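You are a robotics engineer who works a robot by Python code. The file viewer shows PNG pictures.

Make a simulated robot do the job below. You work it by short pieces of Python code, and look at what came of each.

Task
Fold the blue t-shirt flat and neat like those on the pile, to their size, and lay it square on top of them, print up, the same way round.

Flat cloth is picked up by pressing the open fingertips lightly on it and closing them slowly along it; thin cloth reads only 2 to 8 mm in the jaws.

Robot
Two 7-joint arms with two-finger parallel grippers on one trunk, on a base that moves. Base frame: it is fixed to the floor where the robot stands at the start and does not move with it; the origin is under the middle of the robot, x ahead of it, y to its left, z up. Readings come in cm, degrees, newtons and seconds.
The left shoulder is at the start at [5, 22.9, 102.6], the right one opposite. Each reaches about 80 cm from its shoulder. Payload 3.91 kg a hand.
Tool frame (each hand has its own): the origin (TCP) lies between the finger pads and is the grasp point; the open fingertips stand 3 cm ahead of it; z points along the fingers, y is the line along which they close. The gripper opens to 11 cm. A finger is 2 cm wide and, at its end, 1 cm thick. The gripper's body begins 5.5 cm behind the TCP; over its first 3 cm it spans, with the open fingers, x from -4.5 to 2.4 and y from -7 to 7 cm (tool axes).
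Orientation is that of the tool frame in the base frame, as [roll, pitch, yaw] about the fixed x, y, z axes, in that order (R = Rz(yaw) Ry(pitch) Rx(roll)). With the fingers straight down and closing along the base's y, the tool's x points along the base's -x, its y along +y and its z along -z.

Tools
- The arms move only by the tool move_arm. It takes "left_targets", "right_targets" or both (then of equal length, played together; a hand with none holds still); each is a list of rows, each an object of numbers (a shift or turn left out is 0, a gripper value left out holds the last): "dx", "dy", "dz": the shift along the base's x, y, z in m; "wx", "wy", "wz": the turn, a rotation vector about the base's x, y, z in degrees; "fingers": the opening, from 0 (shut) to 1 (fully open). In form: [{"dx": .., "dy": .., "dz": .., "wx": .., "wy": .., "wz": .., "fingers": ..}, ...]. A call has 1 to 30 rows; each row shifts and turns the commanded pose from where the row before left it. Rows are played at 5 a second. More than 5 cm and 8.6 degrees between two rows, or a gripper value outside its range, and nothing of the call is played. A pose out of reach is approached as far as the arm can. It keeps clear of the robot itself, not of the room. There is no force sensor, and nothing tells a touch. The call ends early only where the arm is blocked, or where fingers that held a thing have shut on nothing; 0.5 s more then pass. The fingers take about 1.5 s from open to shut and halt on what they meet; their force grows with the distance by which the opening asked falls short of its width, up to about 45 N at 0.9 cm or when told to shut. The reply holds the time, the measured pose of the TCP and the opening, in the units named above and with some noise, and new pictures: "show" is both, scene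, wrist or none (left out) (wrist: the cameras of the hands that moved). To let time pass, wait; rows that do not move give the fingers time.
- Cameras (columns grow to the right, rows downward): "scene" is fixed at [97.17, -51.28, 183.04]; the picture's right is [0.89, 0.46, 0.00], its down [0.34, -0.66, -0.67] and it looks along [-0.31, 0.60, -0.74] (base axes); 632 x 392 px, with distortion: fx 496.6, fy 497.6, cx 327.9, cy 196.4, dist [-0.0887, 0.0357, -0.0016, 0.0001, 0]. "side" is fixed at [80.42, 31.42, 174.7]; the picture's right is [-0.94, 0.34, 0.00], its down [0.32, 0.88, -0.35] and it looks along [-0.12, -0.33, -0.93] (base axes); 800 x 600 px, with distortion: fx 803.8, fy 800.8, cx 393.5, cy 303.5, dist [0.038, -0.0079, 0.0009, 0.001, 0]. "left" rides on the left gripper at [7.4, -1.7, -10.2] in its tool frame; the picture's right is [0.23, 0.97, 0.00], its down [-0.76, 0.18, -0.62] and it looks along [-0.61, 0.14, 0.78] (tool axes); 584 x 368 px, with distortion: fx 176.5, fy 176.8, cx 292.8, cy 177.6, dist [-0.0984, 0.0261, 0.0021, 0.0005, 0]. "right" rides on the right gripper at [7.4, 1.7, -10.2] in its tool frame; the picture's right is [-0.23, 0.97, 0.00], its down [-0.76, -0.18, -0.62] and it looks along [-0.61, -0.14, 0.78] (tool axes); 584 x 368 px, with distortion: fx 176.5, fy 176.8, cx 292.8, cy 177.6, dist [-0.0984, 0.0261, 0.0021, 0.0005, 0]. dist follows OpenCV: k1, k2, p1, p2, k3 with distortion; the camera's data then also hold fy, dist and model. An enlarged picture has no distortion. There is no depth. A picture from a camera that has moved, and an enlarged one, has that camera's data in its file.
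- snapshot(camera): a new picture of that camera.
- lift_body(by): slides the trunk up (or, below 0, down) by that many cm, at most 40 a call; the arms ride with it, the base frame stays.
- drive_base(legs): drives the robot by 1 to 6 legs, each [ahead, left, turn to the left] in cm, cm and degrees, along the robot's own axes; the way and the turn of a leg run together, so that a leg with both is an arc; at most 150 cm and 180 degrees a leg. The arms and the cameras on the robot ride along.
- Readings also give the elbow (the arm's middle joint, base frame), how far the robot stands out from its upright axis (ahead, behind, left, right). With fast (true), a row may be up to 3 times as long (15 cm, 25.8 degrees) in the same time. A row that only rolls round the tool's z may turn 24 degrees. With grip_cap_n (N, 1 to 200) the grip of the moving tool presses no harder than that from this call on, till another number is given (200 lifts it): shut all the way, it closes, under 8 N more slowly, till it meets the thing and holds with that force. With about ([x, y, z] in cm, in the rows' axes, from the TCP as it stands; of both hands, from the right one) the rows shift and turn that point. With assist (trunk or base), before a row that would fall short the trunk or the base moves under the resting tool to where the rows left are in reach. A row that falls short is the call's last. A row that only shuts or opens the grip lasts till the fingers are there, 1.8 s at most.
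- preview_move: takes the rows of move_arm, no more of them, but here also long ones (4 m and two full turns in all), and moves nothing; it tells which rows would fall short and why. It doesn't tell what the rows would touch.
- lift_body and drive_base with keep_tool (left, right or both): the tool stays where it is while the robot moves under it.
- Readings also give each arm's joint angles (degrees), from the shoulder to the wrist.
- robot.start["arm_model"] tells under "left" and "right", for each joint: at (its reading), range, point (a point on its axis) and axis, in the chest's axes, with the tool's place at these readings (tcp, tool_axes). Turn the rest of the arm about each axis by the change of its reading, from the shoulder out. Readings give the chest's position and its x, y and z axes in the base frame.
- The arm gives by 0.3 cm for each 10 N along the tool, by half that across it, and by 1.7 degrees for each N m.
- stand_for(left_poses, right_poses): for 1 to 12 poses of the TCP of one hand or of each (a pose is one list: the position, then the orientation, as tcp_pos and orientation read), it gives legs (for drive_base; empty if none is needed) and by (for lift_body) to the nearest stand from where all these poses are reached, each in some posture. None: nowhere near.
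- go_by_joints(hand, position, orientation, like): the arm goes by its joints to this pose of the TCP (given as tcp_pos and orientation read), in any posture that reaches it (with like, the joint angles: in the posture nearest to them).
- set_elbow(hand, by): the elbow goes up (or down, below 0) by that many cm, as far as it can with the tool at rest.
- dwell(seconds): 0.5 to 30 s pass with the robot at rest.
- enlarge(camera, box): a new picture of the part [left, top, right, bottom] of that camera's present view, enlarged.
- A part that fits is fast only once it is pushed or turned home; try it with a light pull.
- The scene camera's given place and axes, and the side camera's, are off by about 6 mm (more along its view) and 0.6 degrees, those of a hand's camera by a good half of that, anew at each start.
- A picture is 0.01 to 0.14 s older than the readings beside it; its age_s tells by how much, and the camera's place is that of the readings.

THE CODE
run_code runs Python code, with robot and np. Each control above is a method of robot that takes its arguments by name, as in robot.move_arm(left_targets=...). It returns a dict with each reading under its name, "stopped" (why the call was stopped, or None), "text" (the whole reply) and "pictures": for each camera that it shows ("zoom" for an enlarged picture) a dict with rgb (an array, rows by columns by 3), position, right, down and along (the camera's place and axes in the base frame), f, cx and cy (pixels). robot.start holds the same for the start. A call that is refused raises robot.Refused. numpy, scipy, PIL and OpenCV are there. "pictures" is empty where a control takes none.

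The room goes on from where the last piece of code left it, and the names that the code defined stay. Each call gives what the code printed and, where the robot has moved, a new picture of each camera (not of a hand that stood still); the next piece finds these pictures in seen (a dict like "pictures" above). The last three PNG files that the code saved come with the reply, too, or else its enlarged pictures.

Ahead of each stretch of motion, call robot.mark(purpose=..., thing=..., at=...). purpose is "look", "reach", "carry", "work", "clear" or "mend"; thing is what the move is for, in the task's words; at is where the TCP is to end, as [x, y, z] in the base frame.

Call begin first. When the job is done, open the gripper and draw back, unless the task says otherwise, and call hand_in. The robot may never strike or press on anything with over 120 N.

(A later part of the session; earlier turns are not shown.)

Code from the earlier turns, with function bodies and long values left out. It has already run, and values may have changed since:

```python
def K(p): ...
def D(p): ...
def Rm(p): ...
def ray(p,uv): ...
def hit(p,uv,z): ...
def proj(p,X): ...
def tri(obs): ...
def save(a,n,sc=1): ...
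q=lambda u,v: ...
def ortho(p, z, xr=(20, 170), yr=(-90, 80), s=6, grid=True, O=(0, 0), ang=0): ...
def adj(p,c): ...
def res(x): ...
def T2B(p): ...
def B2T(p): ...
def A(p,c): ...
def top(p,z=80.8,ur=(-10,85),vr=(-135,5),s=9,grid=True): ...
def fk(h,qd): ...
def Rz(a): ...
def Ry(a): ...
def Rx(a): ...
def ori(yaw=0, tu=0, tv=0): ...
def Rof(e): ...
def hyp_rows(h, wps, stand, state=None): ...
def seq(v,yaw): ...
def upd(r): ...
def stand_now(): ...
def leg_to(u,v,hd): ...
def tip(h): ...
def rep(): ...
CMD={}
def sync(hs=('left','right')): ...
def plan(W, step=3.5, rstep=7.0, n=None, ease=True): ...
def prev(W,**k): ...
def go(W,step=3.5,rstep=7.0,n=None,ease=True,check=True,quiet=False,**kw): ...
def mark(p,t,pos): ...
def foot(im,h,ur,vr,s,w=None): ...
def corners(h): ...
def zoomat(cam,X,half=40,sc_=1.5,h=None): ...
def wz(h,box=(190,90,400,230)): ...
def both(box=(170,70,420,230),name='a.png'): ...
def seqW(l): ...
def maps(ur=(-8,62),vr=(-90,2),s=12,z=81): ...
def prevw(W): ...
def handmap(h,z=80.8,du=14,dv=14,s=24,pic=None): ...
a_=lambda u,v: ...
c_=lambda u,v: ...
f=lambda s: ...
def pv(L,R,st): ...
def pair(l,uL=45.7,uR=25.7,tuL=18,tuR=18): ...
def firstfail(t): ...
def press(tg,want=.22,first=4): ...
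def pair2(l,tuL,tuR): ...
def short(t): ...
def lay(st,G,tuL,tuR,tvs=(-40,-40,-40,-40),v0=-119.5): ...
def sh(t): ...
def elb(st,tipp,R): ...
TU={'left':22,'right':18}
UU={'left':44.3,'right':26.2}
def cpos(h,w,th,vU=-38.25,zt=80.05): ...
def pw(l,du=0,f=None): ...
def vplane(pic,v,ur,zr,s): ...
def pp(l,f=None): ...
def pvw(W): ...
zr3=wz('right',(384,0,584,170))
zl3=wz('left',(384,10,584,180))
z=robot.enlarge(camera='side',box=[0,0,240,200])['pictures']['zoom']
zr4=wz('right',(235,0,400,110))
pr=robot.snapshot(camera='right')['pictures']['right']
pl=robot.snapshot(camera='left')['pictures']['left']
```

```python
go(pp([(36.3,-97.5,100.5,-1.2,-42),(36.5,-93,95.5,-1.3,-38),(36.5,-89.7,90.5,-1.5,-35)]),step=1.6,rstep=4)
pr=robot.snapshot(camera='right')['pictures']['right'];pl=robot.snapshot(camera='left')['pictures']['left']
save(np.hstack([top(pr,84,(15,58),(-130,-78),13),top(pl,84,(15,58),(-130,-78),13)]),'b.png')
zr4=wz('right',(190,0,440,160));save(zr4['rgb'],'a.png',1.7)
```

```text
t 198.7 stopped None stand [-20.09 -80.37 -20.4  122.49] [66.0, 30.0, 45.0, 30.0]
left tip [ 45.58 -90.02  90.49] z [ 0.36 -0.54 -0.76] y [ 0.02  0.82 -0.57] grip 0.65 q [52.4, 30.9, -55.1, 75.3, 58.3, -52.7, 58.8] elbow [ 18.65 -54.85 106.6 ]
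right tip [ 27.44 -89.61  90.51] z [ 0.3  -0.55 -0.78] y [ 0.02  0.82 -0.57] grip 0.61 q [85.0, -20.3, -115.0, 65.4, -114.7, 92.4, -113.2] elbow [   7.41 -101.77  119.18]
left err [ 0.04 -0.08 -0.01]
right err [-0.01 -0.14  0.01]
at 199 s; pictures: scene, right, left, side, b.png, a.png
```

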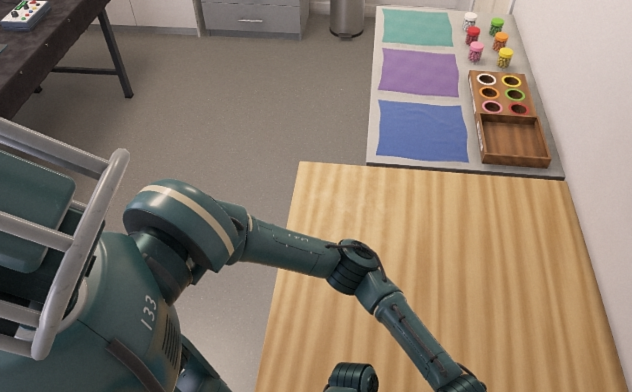

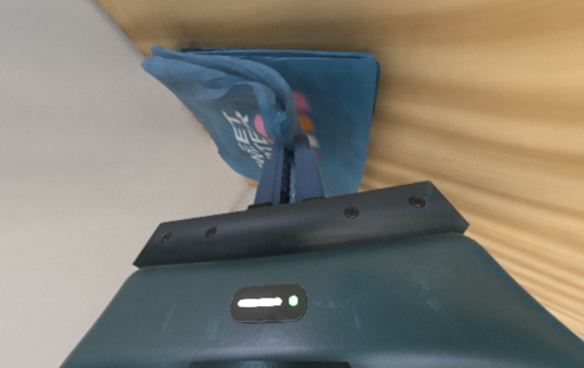

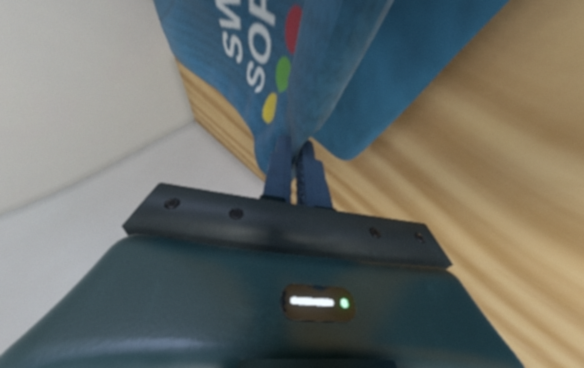

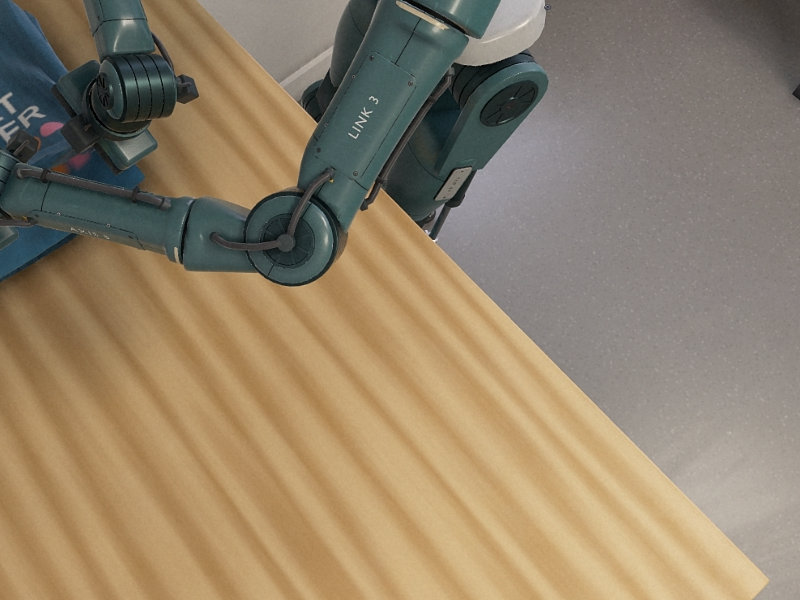

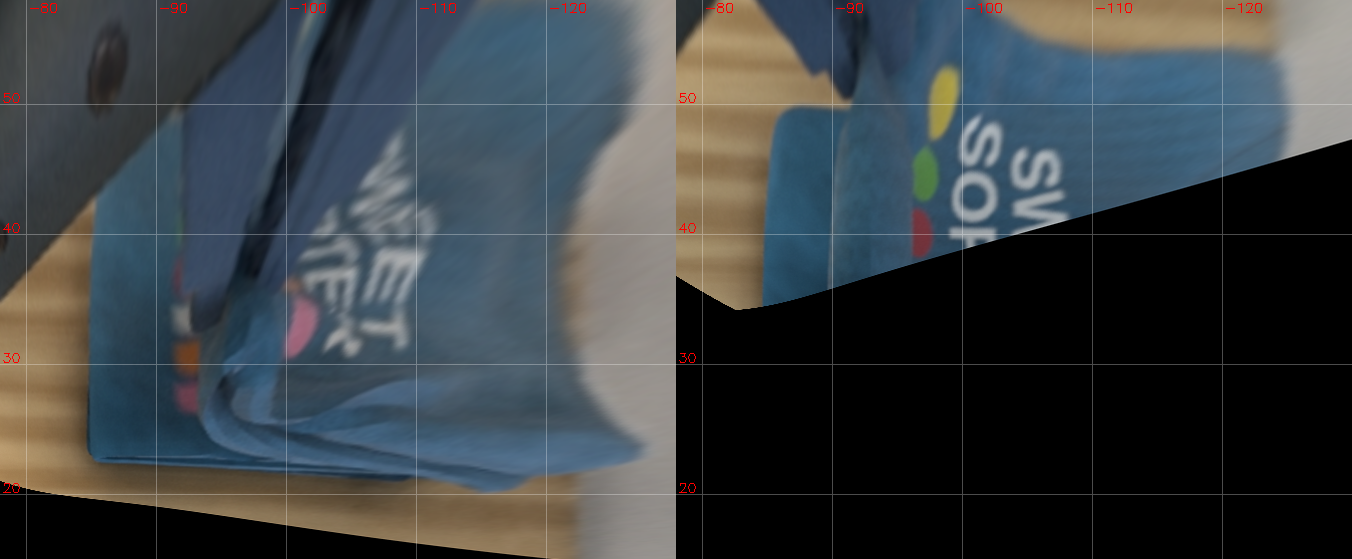

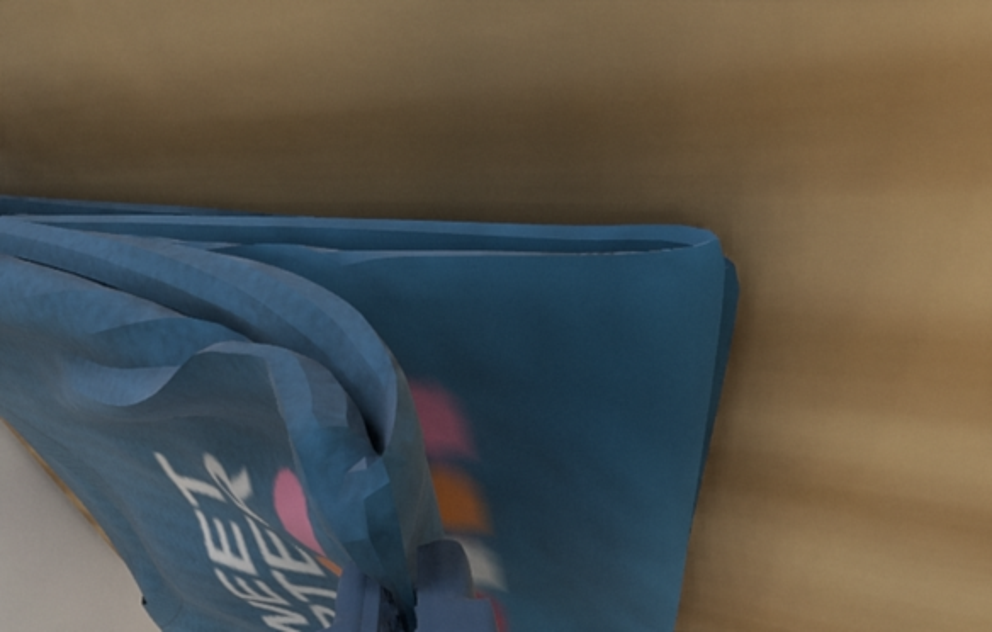

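```python
zr5=wz('right',(120,20,320,200));save(zr5['rgb'],'a.png',1.7)
zl5=wz('left',(135,0,335,180));save(zl5['rgb'],'b.png',1.7)
zs5=A(robot.enlarge(camera='side',box=[0,0,134,100])['pictures']['zoom'],'side');save(zs5['rgb'],'c.png',1)
print(B2T(zr5['position']),B2T(zl5['position']))
```

```text
[ 16.48 -82.    97.8 ] [ 33.92 -85.54  99.32]
at 203 s; pictures: a.png, b.png, c.png
```

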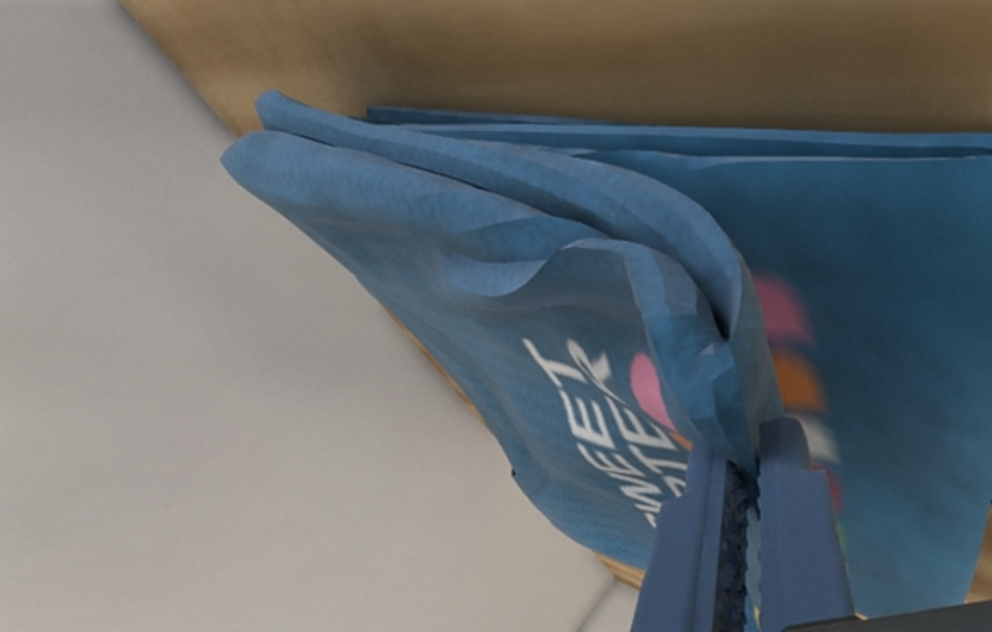

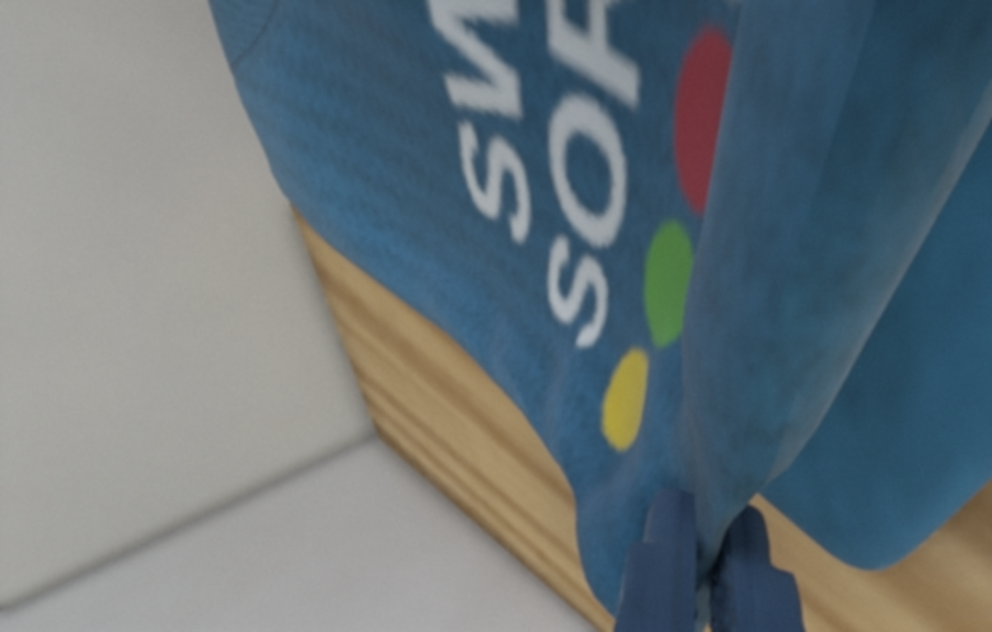

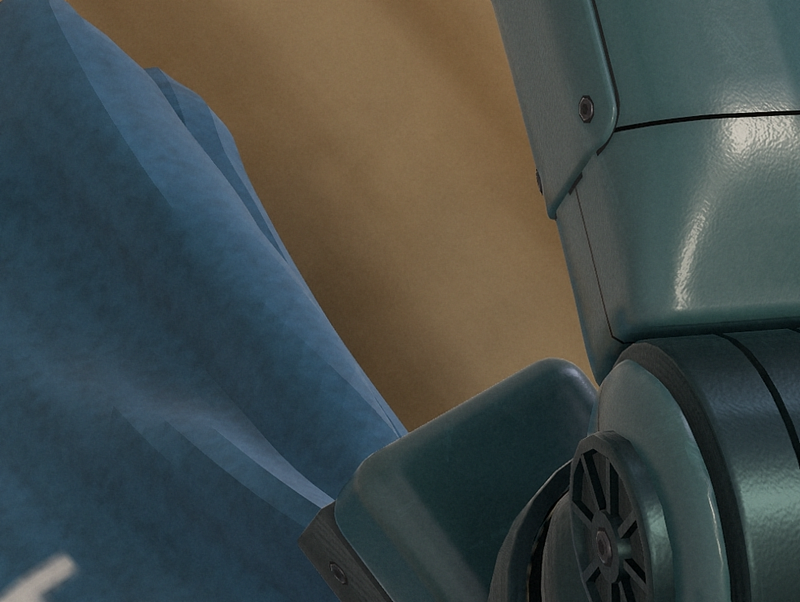

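```python
k=1.7
def T(obs,n):
    X,e=tri(obs);print(n,B2T(X),np.round(e,2))
T([(zr5,(221/k,159/k)),(zs5,(35,-5))],'near shoulder tip')
T([(zr5,(265/k,93/k)),(zs5,(155,70))],'near hem corner')
T([(zr5,(540/k,345/k)),(zs5,(70,560))],'T of SWEET')
for z in (85,86,87,88): print(z,'near sh',B2T(hit(zr5,[(221/k,159/k)],z)[0]),'far sh',B2T(hit(zl5,[(283/k,195/k)],z)[0]),'far edge',B2T(hit(zl5,[(420/k,313/k)],z)[0]),'far collar',B2T(hit(zr5,[(513/k,473/k)],z)[0]))
```

```text
near shoulder tip [  21.44 -117.49   86.82] [0.08 0.08]
near hem corner [  20.24 -117.03   83.64] [0.09 0.09]
T of SWEET [  29.08 -104.08   86.18] [0.19 0.19]
85 near sh [  22.19 -123.5    85.  ] far sh [  52.11 -121.92   85.  ] far edge [  52.73 -111.2    85.  ] far collar [  45.74 -122.17   85.  ]
86 near sh [  21.74 -120.26   86.  ] far sh [  50.84 -119.38   86.  ] far edge [  51.42 -109.4    86.  ] far collar [  43.45 -119.03   86.  ]
87 near sh [  21.3  -117.02   87.  ] far sh [  49.57 -116.84   87.  ] far edge [  50.1  -107.61   87.  ] far collar [  41.17 -115.89   87.  ]
88 near sh [  20.85 -113.77   88.  ] far sh [  48.3 -114.3   88. ] far edge [  48.79 -105.82   88.  ] far collar [  38.88 -112.75   88.  ]
at 203 s; pictures: none, as the robot has not moved
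```

```python
W=pp([(36.5,-87.6,87.6,-1.5,-34),(36.5,-86.4,85.8,-1.5,-33)]);print(pvw(W))
go(W,n=6)
pr=robot.snapshot(camera='right')['pictures']['right'];pl=robot.snapshot(camera='left')['pictures']['left']
a,b=both((120,0,440,210))
```

```text
OK
t 207.7 stopped None stand [-20.14 -80.39 -20.4  122.52] [65.0, 30.0, 46.0, 30.0]
left tip [ 45.53 -86.85  85.96] z [ 0.36 -0.51 -0.78] y [ 0.02  0.84 -0.54] grip 0.65 q [48.3, 33.0, -55.6, 73.3, 58.8, -48.8, 54.6] elbow [ 17.53 -53.36 105.5 ]
right tip [ 27.44 -86.34  85.97] z [ 0.3  -0.53 -0.79] y [ 0.03  0.84 -0.55] grip 0.65 q [67.1, -23.6, -102.4, 53.5, -136.8, 96.5, -120.3] elbow [  5.27 -99.01 111.39]
left err [-0.02 -0.22  0.16]
right err [-0.01 -0.18  0.17]
at 208 s; pictures: scene, right, left, side, a.png
```

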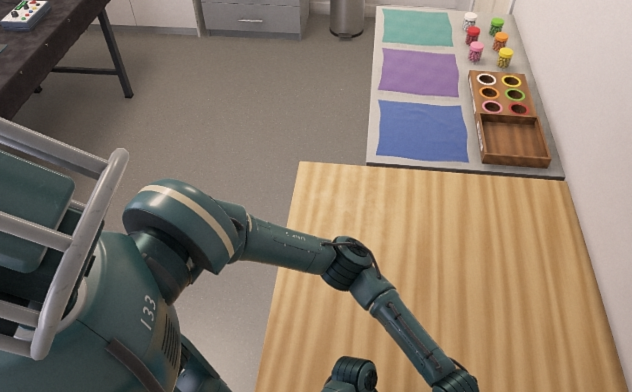

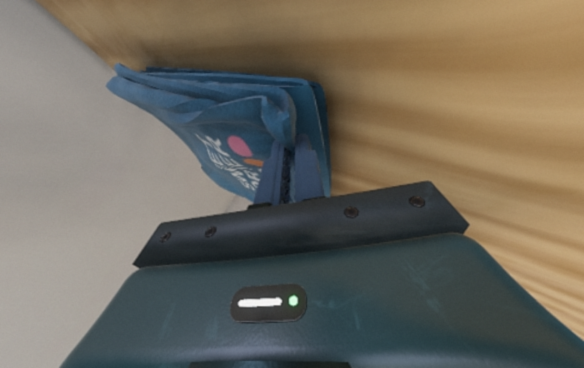

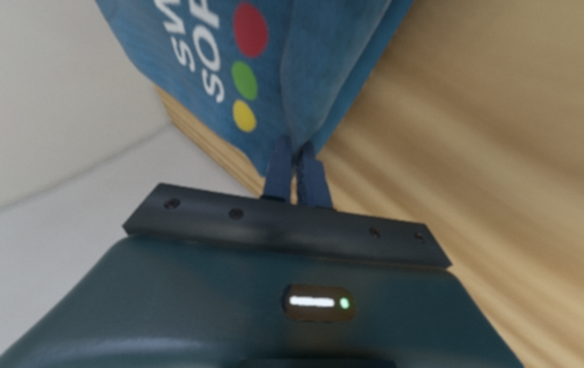

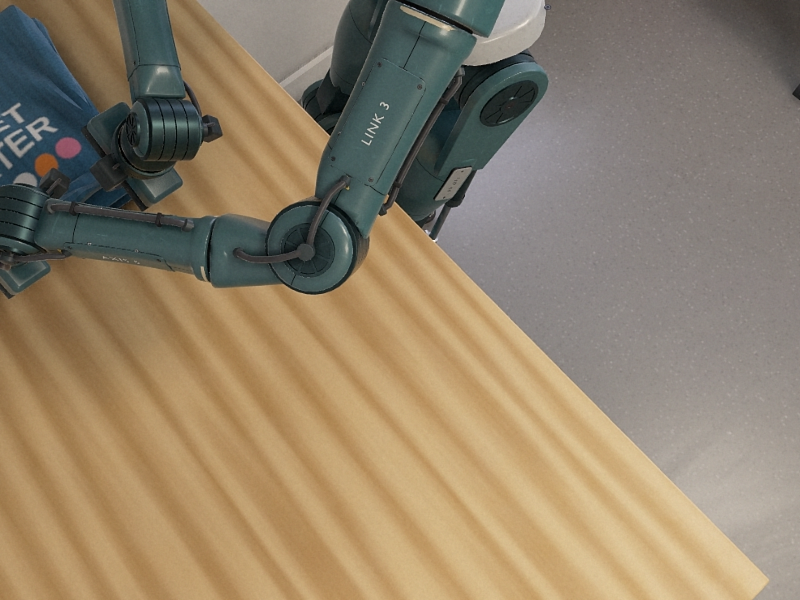

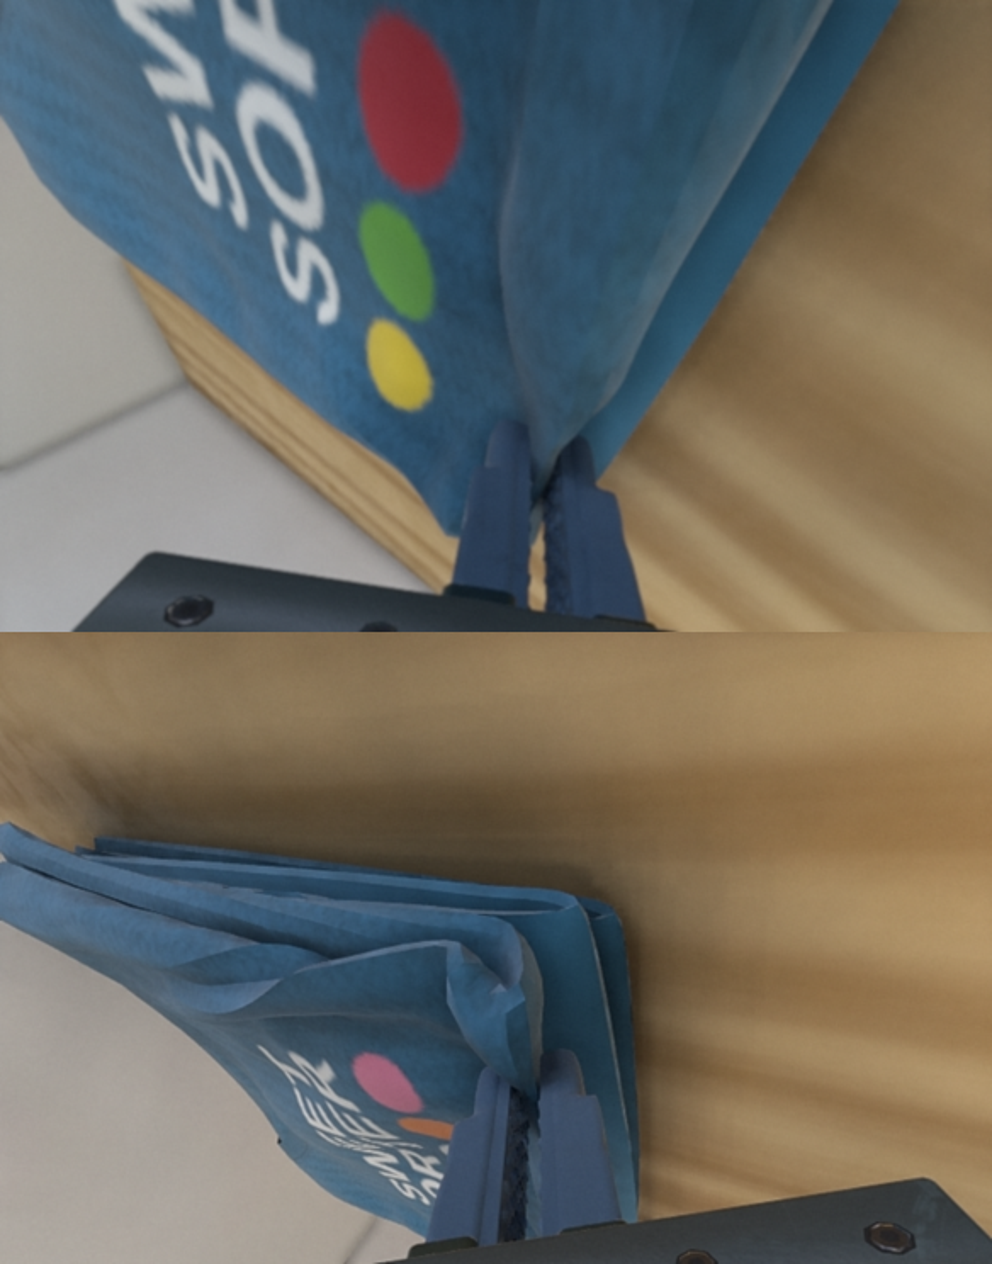

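```python
r=robot.snapshot(camera='right');upd(r);rep()
zr6=wz('right',(90,40,350,205));save(zr6['rgb'],'a.png',1.7)
zs6=A(robot.enlarge(camera='side',box=[0,0,200,150])['pictures']['zoom'],'side');save(zs6['rgb'],'c.png',1)
pr=r['pictures']['right'];pl=robot.snapshot(camera='left')['pictures']['left']
save(np.hstack([foot(top(pr,84,(15,58),(-110,-78),16),'right',(15,58),(-110,-78),16),foot(top(pl,84,(15,58),(-110,-78),16),'left',(15,58),(-110,-78),16)]),'b.png')
```

```text
t 207.7 stopped None stand [-20.14 -80.39 -20.4  122.52] [65.0, 30.0, 46.0, 30.0]
left tip [ 45.53 -86.85  85.96] z [ 0.36 -0.51 -0.78] y [ 0.02  0.84 -0.54] grip 0.65 q [48.3, 33.0, -55.6, 73.3, 58.8, -48.8, 54.6] elbow [ 17.53 -53.36 105.5 ]
right tip [ 27.44 -86.34  85.97] z [ 0.3  -0.53 -0.79] y [ 0.03  0.84 -0.55] grip 0.65 q [67.1, -23.6, -102.4, 53.5, -136.8, 96.5, -120.3] elbow [  5.27 -99.01 111.39]
at 208 s; pictures: a.png, c.png, b.png
```

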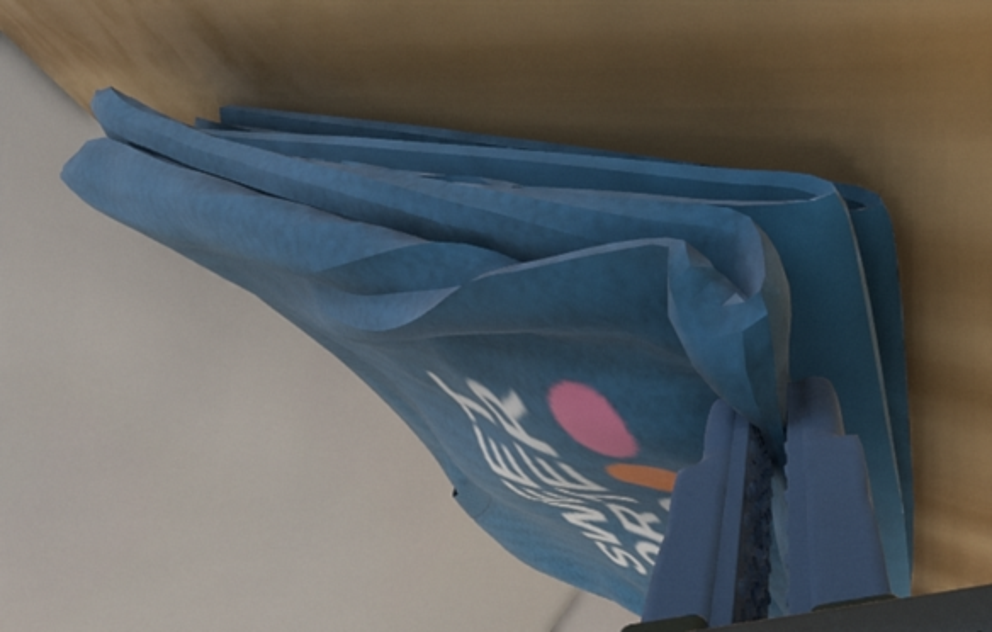

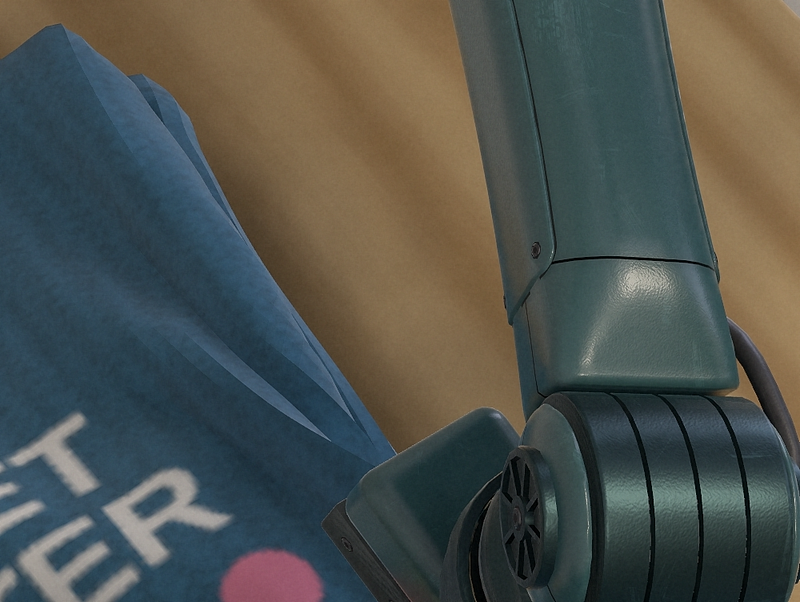

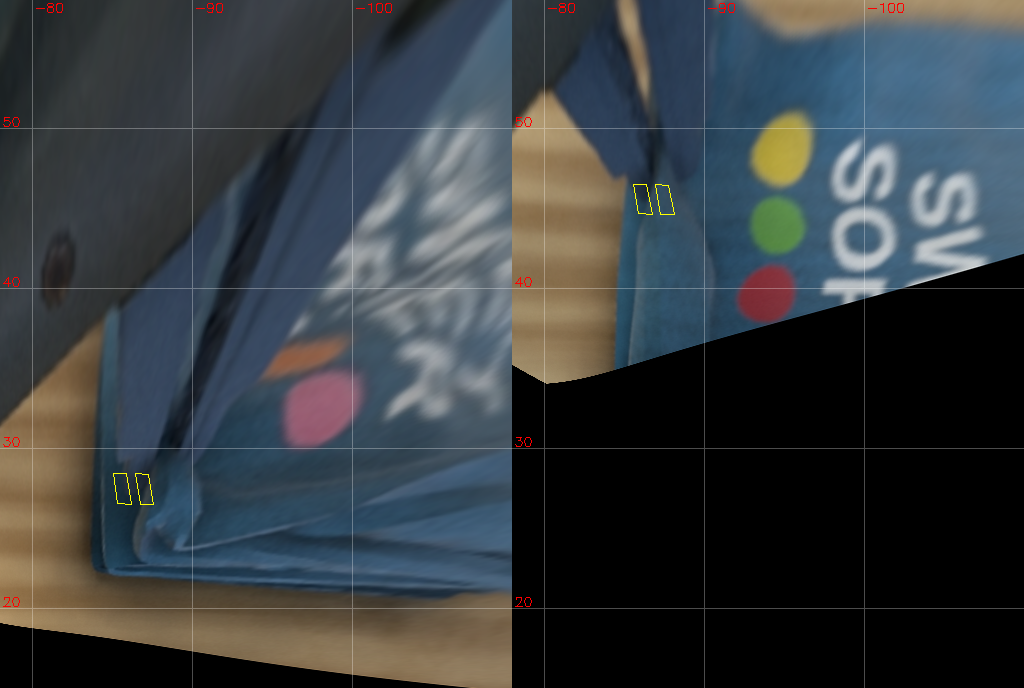

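```python
T([(zr6,(64/k,172/k)),(zs6,(55,26))],'near shoulder tip')
T([(zr6,(103/k,90/k)),(zs6,(143,75))],'near hem corner')
T([(zr6,(440/k,377/k)),(zs6,(82,415))],'T')
# release: both fingers part, the hand stands up and rises
def rel(h,dv,dz,tv,f,du=0):
    p=CMD[h][0];return (p+[du,dv,dz],Rz(-1.5)@ori(0,TU[h],tv),f)
W={h:[rel(h,.5,.5,-27,.22),rel(h,1.8,2.2,-21,.27),rel(h,3,6,-14,.27),rel(h,3,18,-10,.27)] for h in UU}
print(pvw(W))
```

```text
near shoulder tip [  21.38 -115.91   86.69] [0.02 0.02]
near hem corner [  19.93 -115.1    83.71] [0.09 0.09]
T [  29.11 -102.25   86.03] [0.14 0.14]
OK
at 208 s; pictures: scene, side
```

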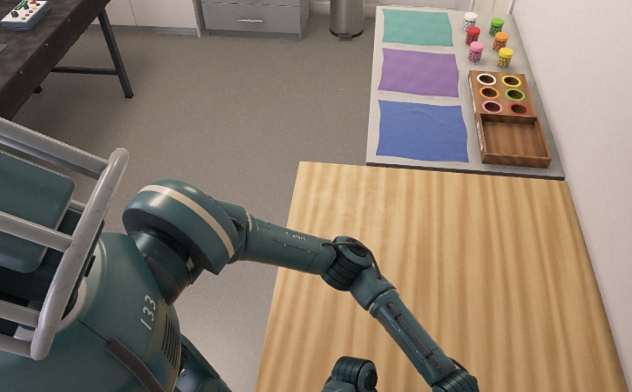

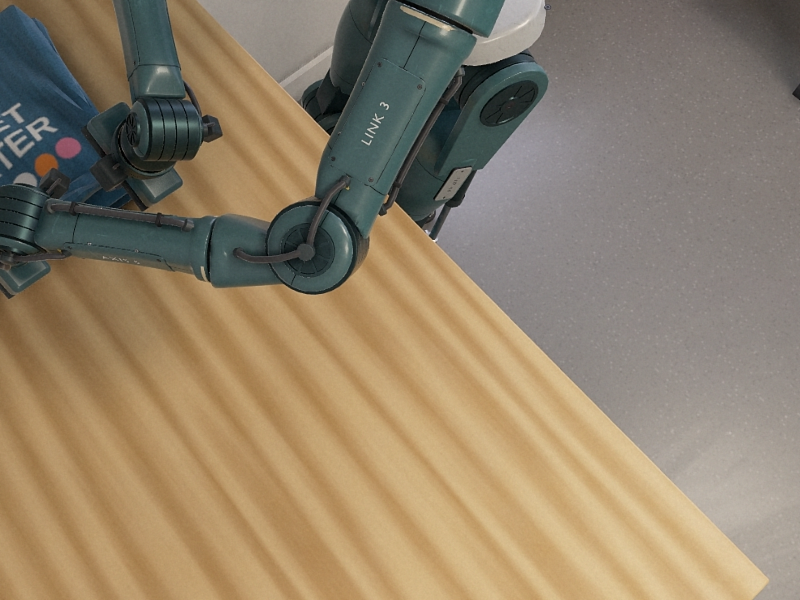

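```python
mark('clear','blue t-shirt',[45.5,-82,100])
W={h:[rel(h,1.1,.2,-27,.28)] for h in UU};print(pvw(W))
go(W,n=4,ease=False)
a,b=both((120,0,440,210))
```

```text
OK
t 209.4 stopped None stand [-20.09 -80.37 -20.4  122.51] [65.0, 30.0, 46.0, 30.0]
left tip [ 45.51 -85.64  86.02] z [ 0.37 -0.43 -0.83] y [ 0.02  0.89 -0.45] grip 3.1 q [50.2, 33.4, -57.4, 74.7, 54.8, -54.0, 57.2] elbow [ 17.94 -53.4  106.2 ]
right tip [ 27.43 -85.07  86.04] z [ 0.3  -0.44 -0.85] y [ 0.02  0.89 -0.45] grip 3.06 q [67.6, -21.1, -99.6, 57.8, -135.2, 93.8, -118.7] elbow [   5.49 -100.36  111.5 ]
left err [-0.04 -0.1   0.02]
right err [-0.02 -0.    0.04]
at 209 s; pictures: scene, right, left, side, a.png
```

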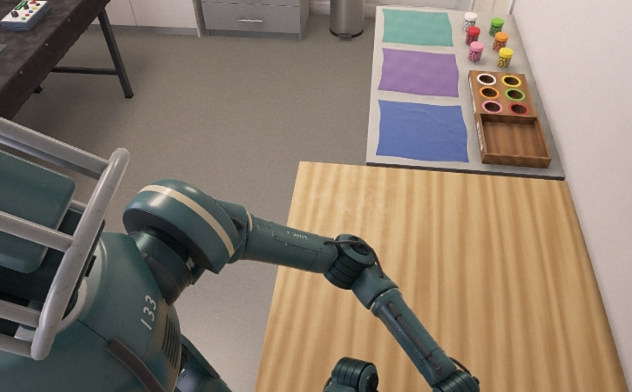

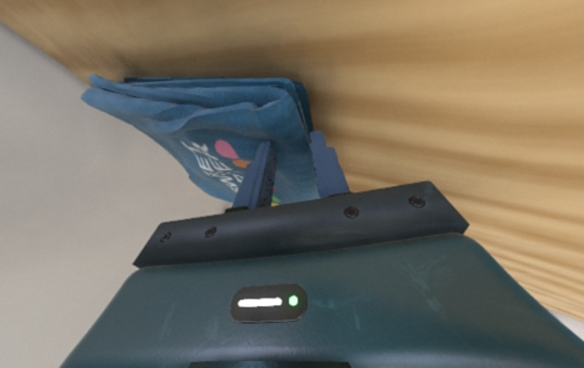

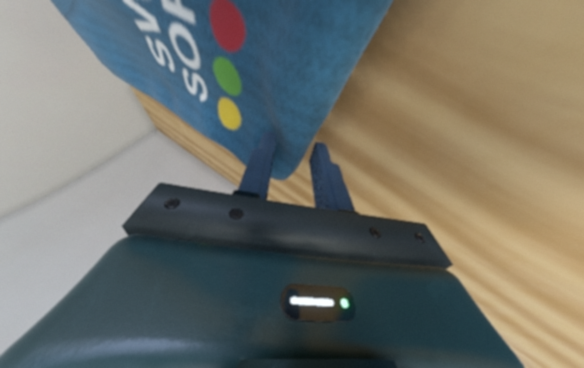

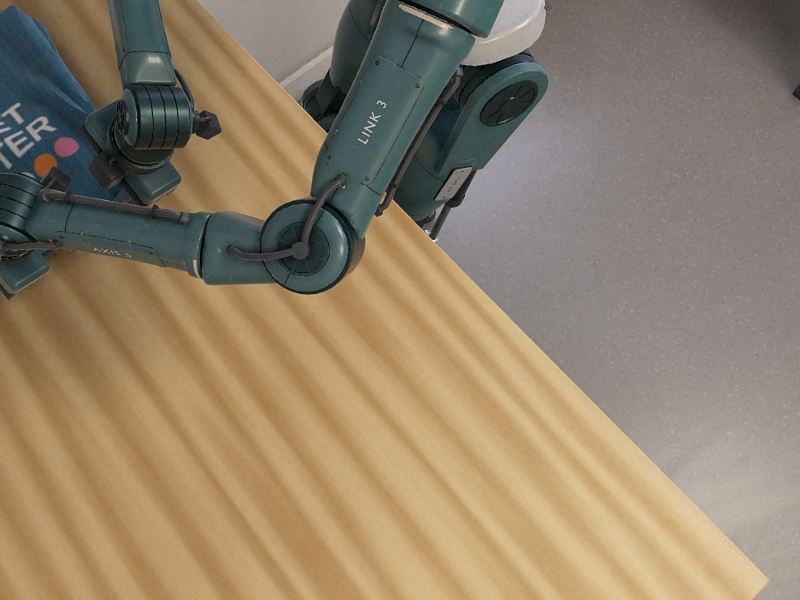

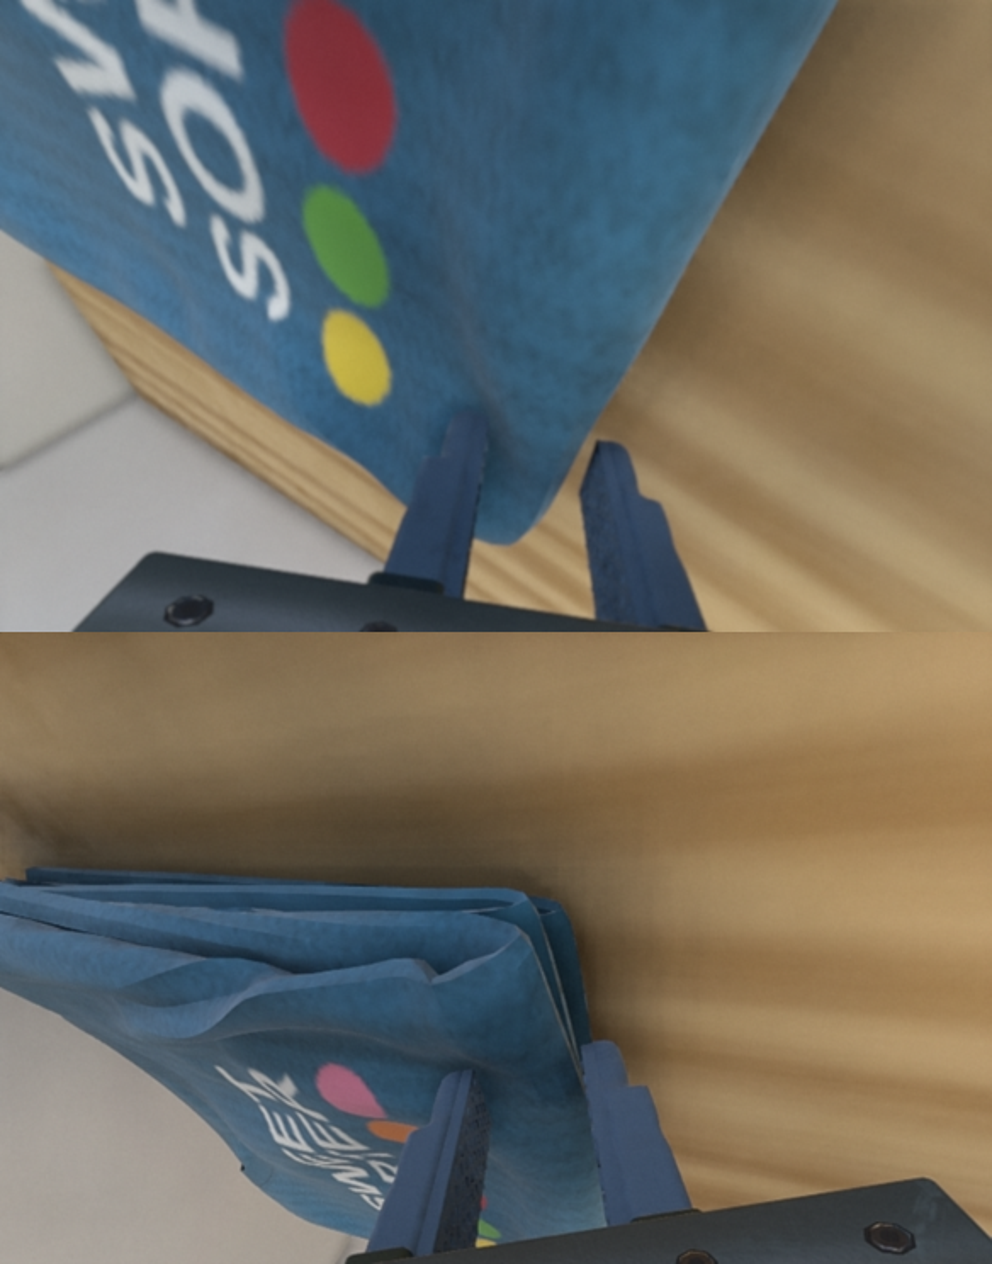

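```python
mark('clear','blue t-shirt',[33,-80,112])
W={'left':[rel('left',1.0,3,-25,.3),([43,-82.5,98],ori(0,12,-20),.4),([33,-80,112],ori(0,-2,-18),.5)],
   'right':[rel('right',1.0,3,-25,.3),([25,-87,98],ori(0,12,-20),.4),([17,-98,112],ori(0,0,-8),.5)]}
print(pvw(W));go(W,step=3.2)
pr=robot.snapshot(camera='right')['pictures']['right'];pl=robot.snapshot(camera='left')['pictures']['left']
save(np.hstack([top(pr,86,(13,58),(-126,-78),14),top(pl,86,(13,58),(-126,-78),14)]),'a.png')
```

```text
OK
t 212.6 stopped None stand [-20.09 -80.37 -20.4  122.43] [54.0, 30.0, 50.0, 36.0]
left tip [ 32.96 -80.06 111.99] z [-0.04 -0.31 -0.95] y [-0.    0.95 -0.31] grip 5.58 q [77.3, 43.0, -52.1, 94.4, 91.1, -103.6, 69.6] elbow [ 21.47 -50.05 118.39]
right tip [ 16.98 -98.13 112.01] z [ 0.   -0.14 -0.99] y [-0.    0.99 -0.14] grip 5.36 q [106.7, 17.5, -88.4, 98.9, -77.1, 100.7, -118.9] elbow [   1.14 -120.56  131.1 ]
left err [-0.04 -0.06 -0.01]
right err [-0.02 -0.13  0.01]
at 213 s; pictures: scene, right, left, side, a.png
```

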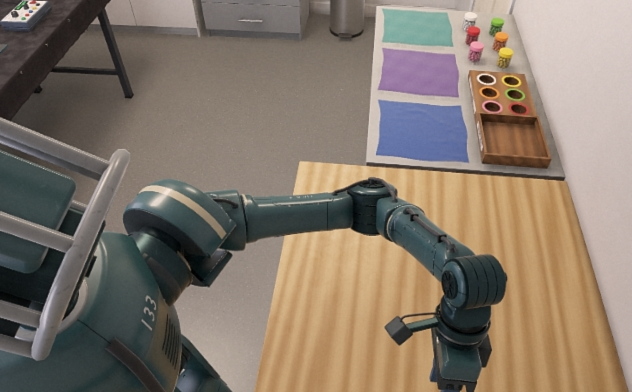

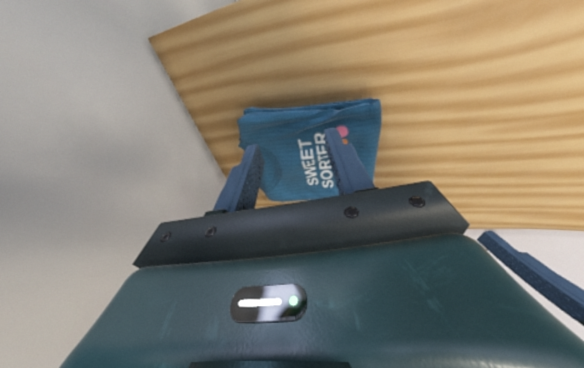

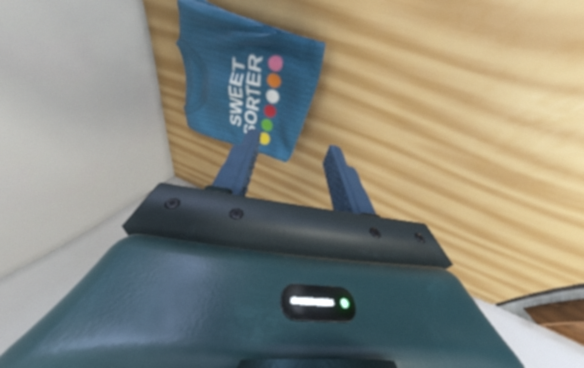

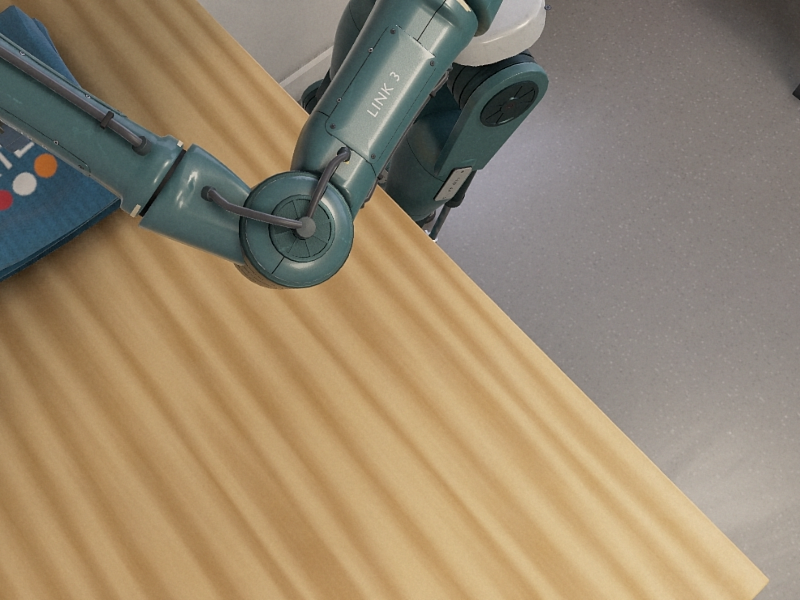

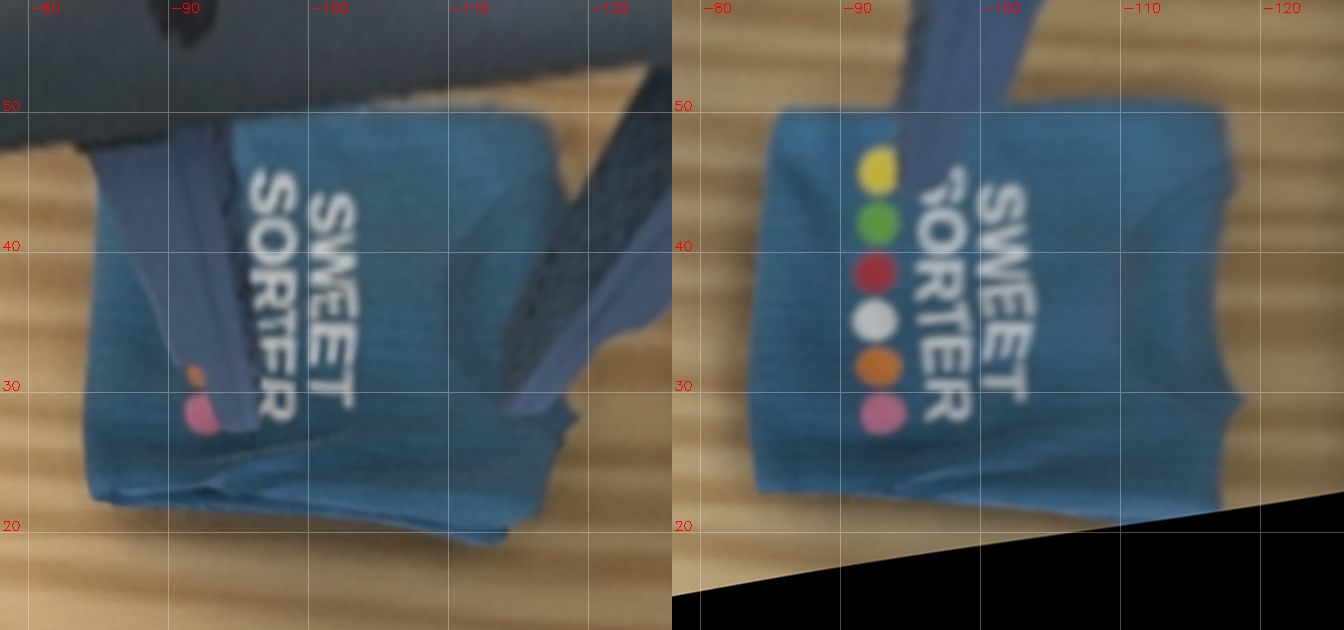

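```python
zr7=wz('right',(228,90,392,205));save(zr7['rgb'],'a.png',1.7)
zl7=wz('left',(160,0,345,170));save(zl7['rgb'],'b.png',1.7)
zs7=A(robot.enlarge(camera='side',box=[0,0,300,290])['pictures']['zoom'],'side');save(zs7['rgb'],'c.png',1.2)
print(B2T(zr7['position']),B2T(zl7['position']))
```

```text
[  9.55 -94.62 124.75] [ 26.04 -77.38 125.38]
at 213 s; pictures: a.png, b.png, c.png
```

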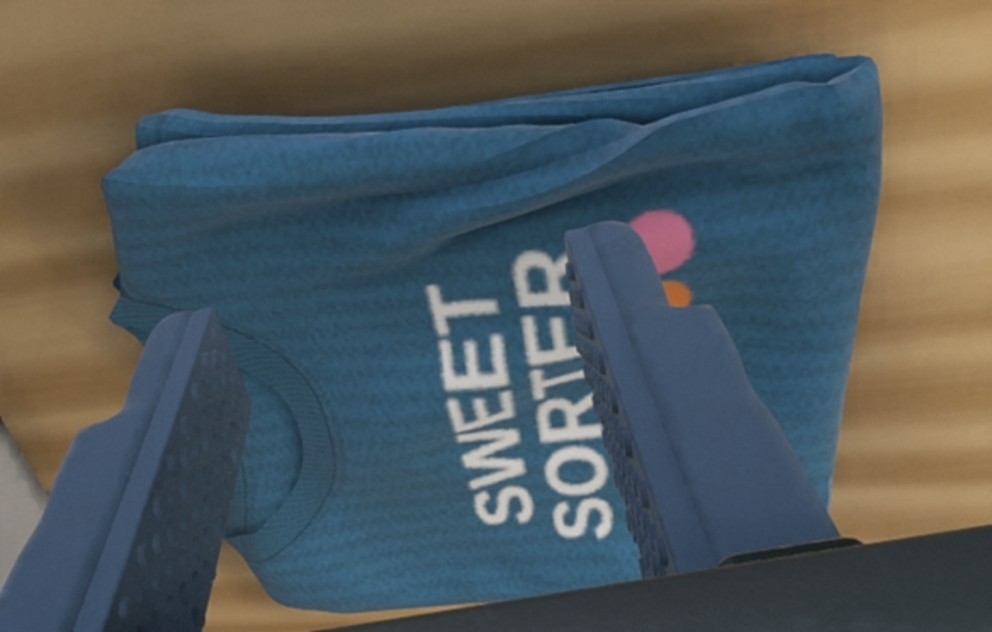

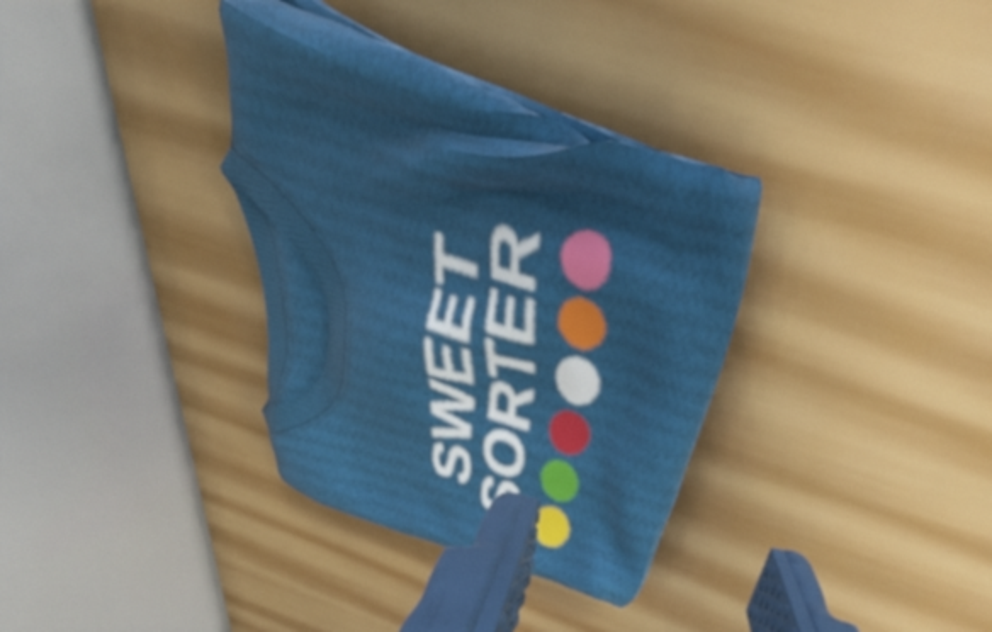

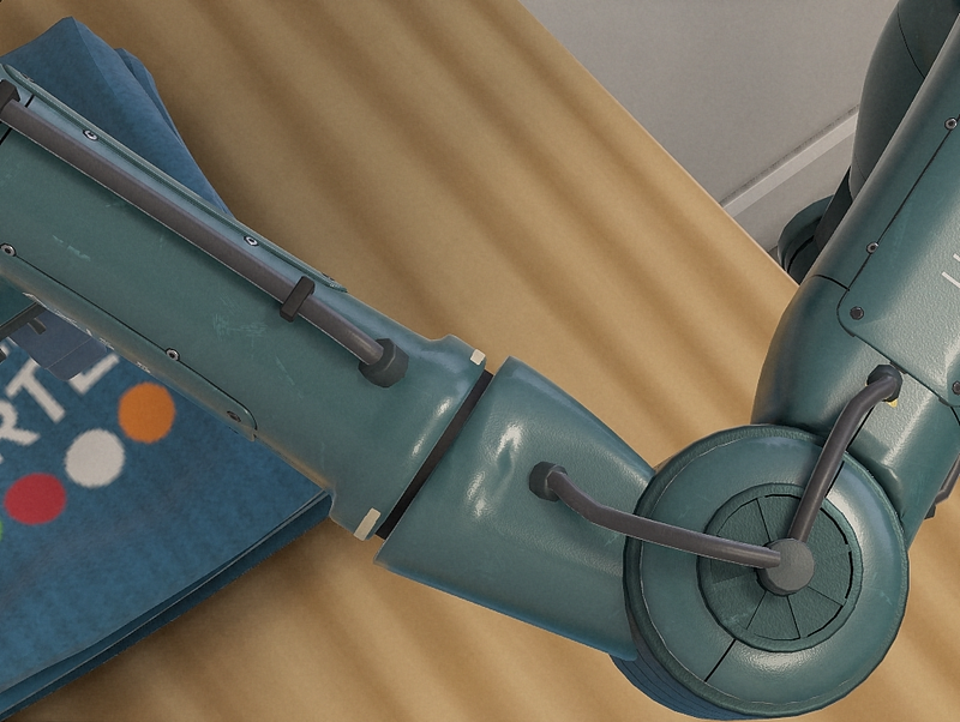

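```python
R7=lambda x,y:(zr7,(x/1.7,y/1.7));L7=lambda x,y:(zl7,(x/1.7,y/1.7));S7=lambda x,y:(zs7,(x/1.2,y/1.2))
T([R7(103,182),L7(221,5),S7(70,17)],'near shoulder')
T([R7(110,318),L7(221,167)],'near collar tip')
T([R7(877,65),L7(761,181)],'near fold corner')
T([R7(428,287),L7(435,234)],'T')
T([R7(662,241),L7(586,259)],'pink')
T([R7(505,524),L7(452,483)],'S')
T([R7(275,598),L7(283,478)],'far shoulder')
T([R7(645,125),L7(592,145)],'ridge end')
T([R7(440,238),L7(440,157)],'ridge mid')
T([L7(578,380),S7(95,458)],'white dot')
T([L7(570,432),S7(35,499)],'red dot')
print('far fold corner',[B2T(hit(zl7,[(630/1.7,603/1.7)],z)[0]) for z in (85,86)])
print('far collar tip',[B2T(hit(zl7,[(263/1.7,410/1.7)],z)[0]) for z in (85,86)])
```

```text
near shoulder [  21.51 -116.26   86.49] [0.03 0.32 0.3 ]
near collar tip [  29.46 -120.75   83.9 ] [0.17 0.17]
near fold corner [ 22.88 -84.14  85.55] [0.04 0.04]
T [  29.42 -103.13   85.69] [0.14 0.14]
pink [ 28.29 -92.52  86.86] [0.16 0.16]
S [  45.74 -102.03   84.55] [0.1 0.1]
far shoulder [  50.4  -117.95   84.95] [0.23 0.23]
ridge end [ 23.23 -92.97  87.05] [0.21 0.21]
ridge mid [  25.76 -101.43   88.26] [0.09 0.09]
white dot [ 35.08 -92.52  85.3 ] [0.18 0.18]
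red dot [ 38.57 -92.54  85.25] [0.17 0.17]
far fold corner [array([ 50.34, -85.53,  85.  ]), array([ 49.73, -85.33,  86.  ])]
far collar tip [array([  45.13, -119.26,   85.  ]), array([  44.66, -118.23,   86.  ])]
at 213 s; pictures: none, as the robot has not moved
```

```python
def best(o1,pic,poly,n=30):
    P=np.array(poly,float);c=[]
    for i in range(len(P)-1):
        for t in np.linspace(0,1,n):
            X,e=tri([o1,(pic,tuple(P[i]*(1-t)+P[i+1]*t))]);c.append((sum(e),B2T(X)))
    c.sort(key=lambda x:x[0]);return np.round(c[0][1],2),round(c[0][0],2)
B=lambda x,y:(b,(x/1.7,(y-632)/1.7))
crest7=np.array([(645,125),(600,165),(520,205),(440,238),(380,275)])/1.7
for px in [(275,972),(240,1005),(215,1026),(185,1037),(150,1027)]:
    print(px,best(B(*px),zr7,crest7),best(B(*px),zs6,[(120,310),(175,345),(250,395),(330,440)]))
for px in [(420,960),(435,980),(522,930)]:
    print(px,best(B(*px),zr7,np.array([(645,125),(720,100),(790,84),(832,84),(875,62)])/1.7))
save(b['rgb'],'a.png',1.7)
```

```text
(275, 972) (array([ 23.35, -92.81,  86.02]), np.float64(0.16)) (array([ 23.99, -96.08,  84.97]), np.float64(1.97))
(240, 1005) (array([ 23.63, -93.71,  87.17]), np.float64(0.0)) (array([ 23.88, -95.12,  86.85]), np.float64(0.92))
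(215, 1026) (array([  26.79, -100.7 ,   85.37]), np.float64(0.0)) (array([ 23.78, -94.52,  87.99]), np.float64(0.27))
(185, 1037) (array([  26.47, -101.18,   86.46]), np.float64(0.0)) (array([ 24.25, -96.15,  88.22]), np.float64(0.0))
(150, 1027) (array([ 22.14, -93.02,  89.75]), np.float64(0.0)) (array([  25.15, -100.71,   87.27]), np.float64(0.01))
(420, 960) (array([ 23.04, -87.43,  85.53]), np.float64(0.0))
(435, 980) (array([ 22.93, -86.38,  86.41]), np.float64(0.0))
(522, 930) (array([ 24.22, -86.14,  82.37]), np.float64(0.01))
at 213 s; pictures: a.png
```

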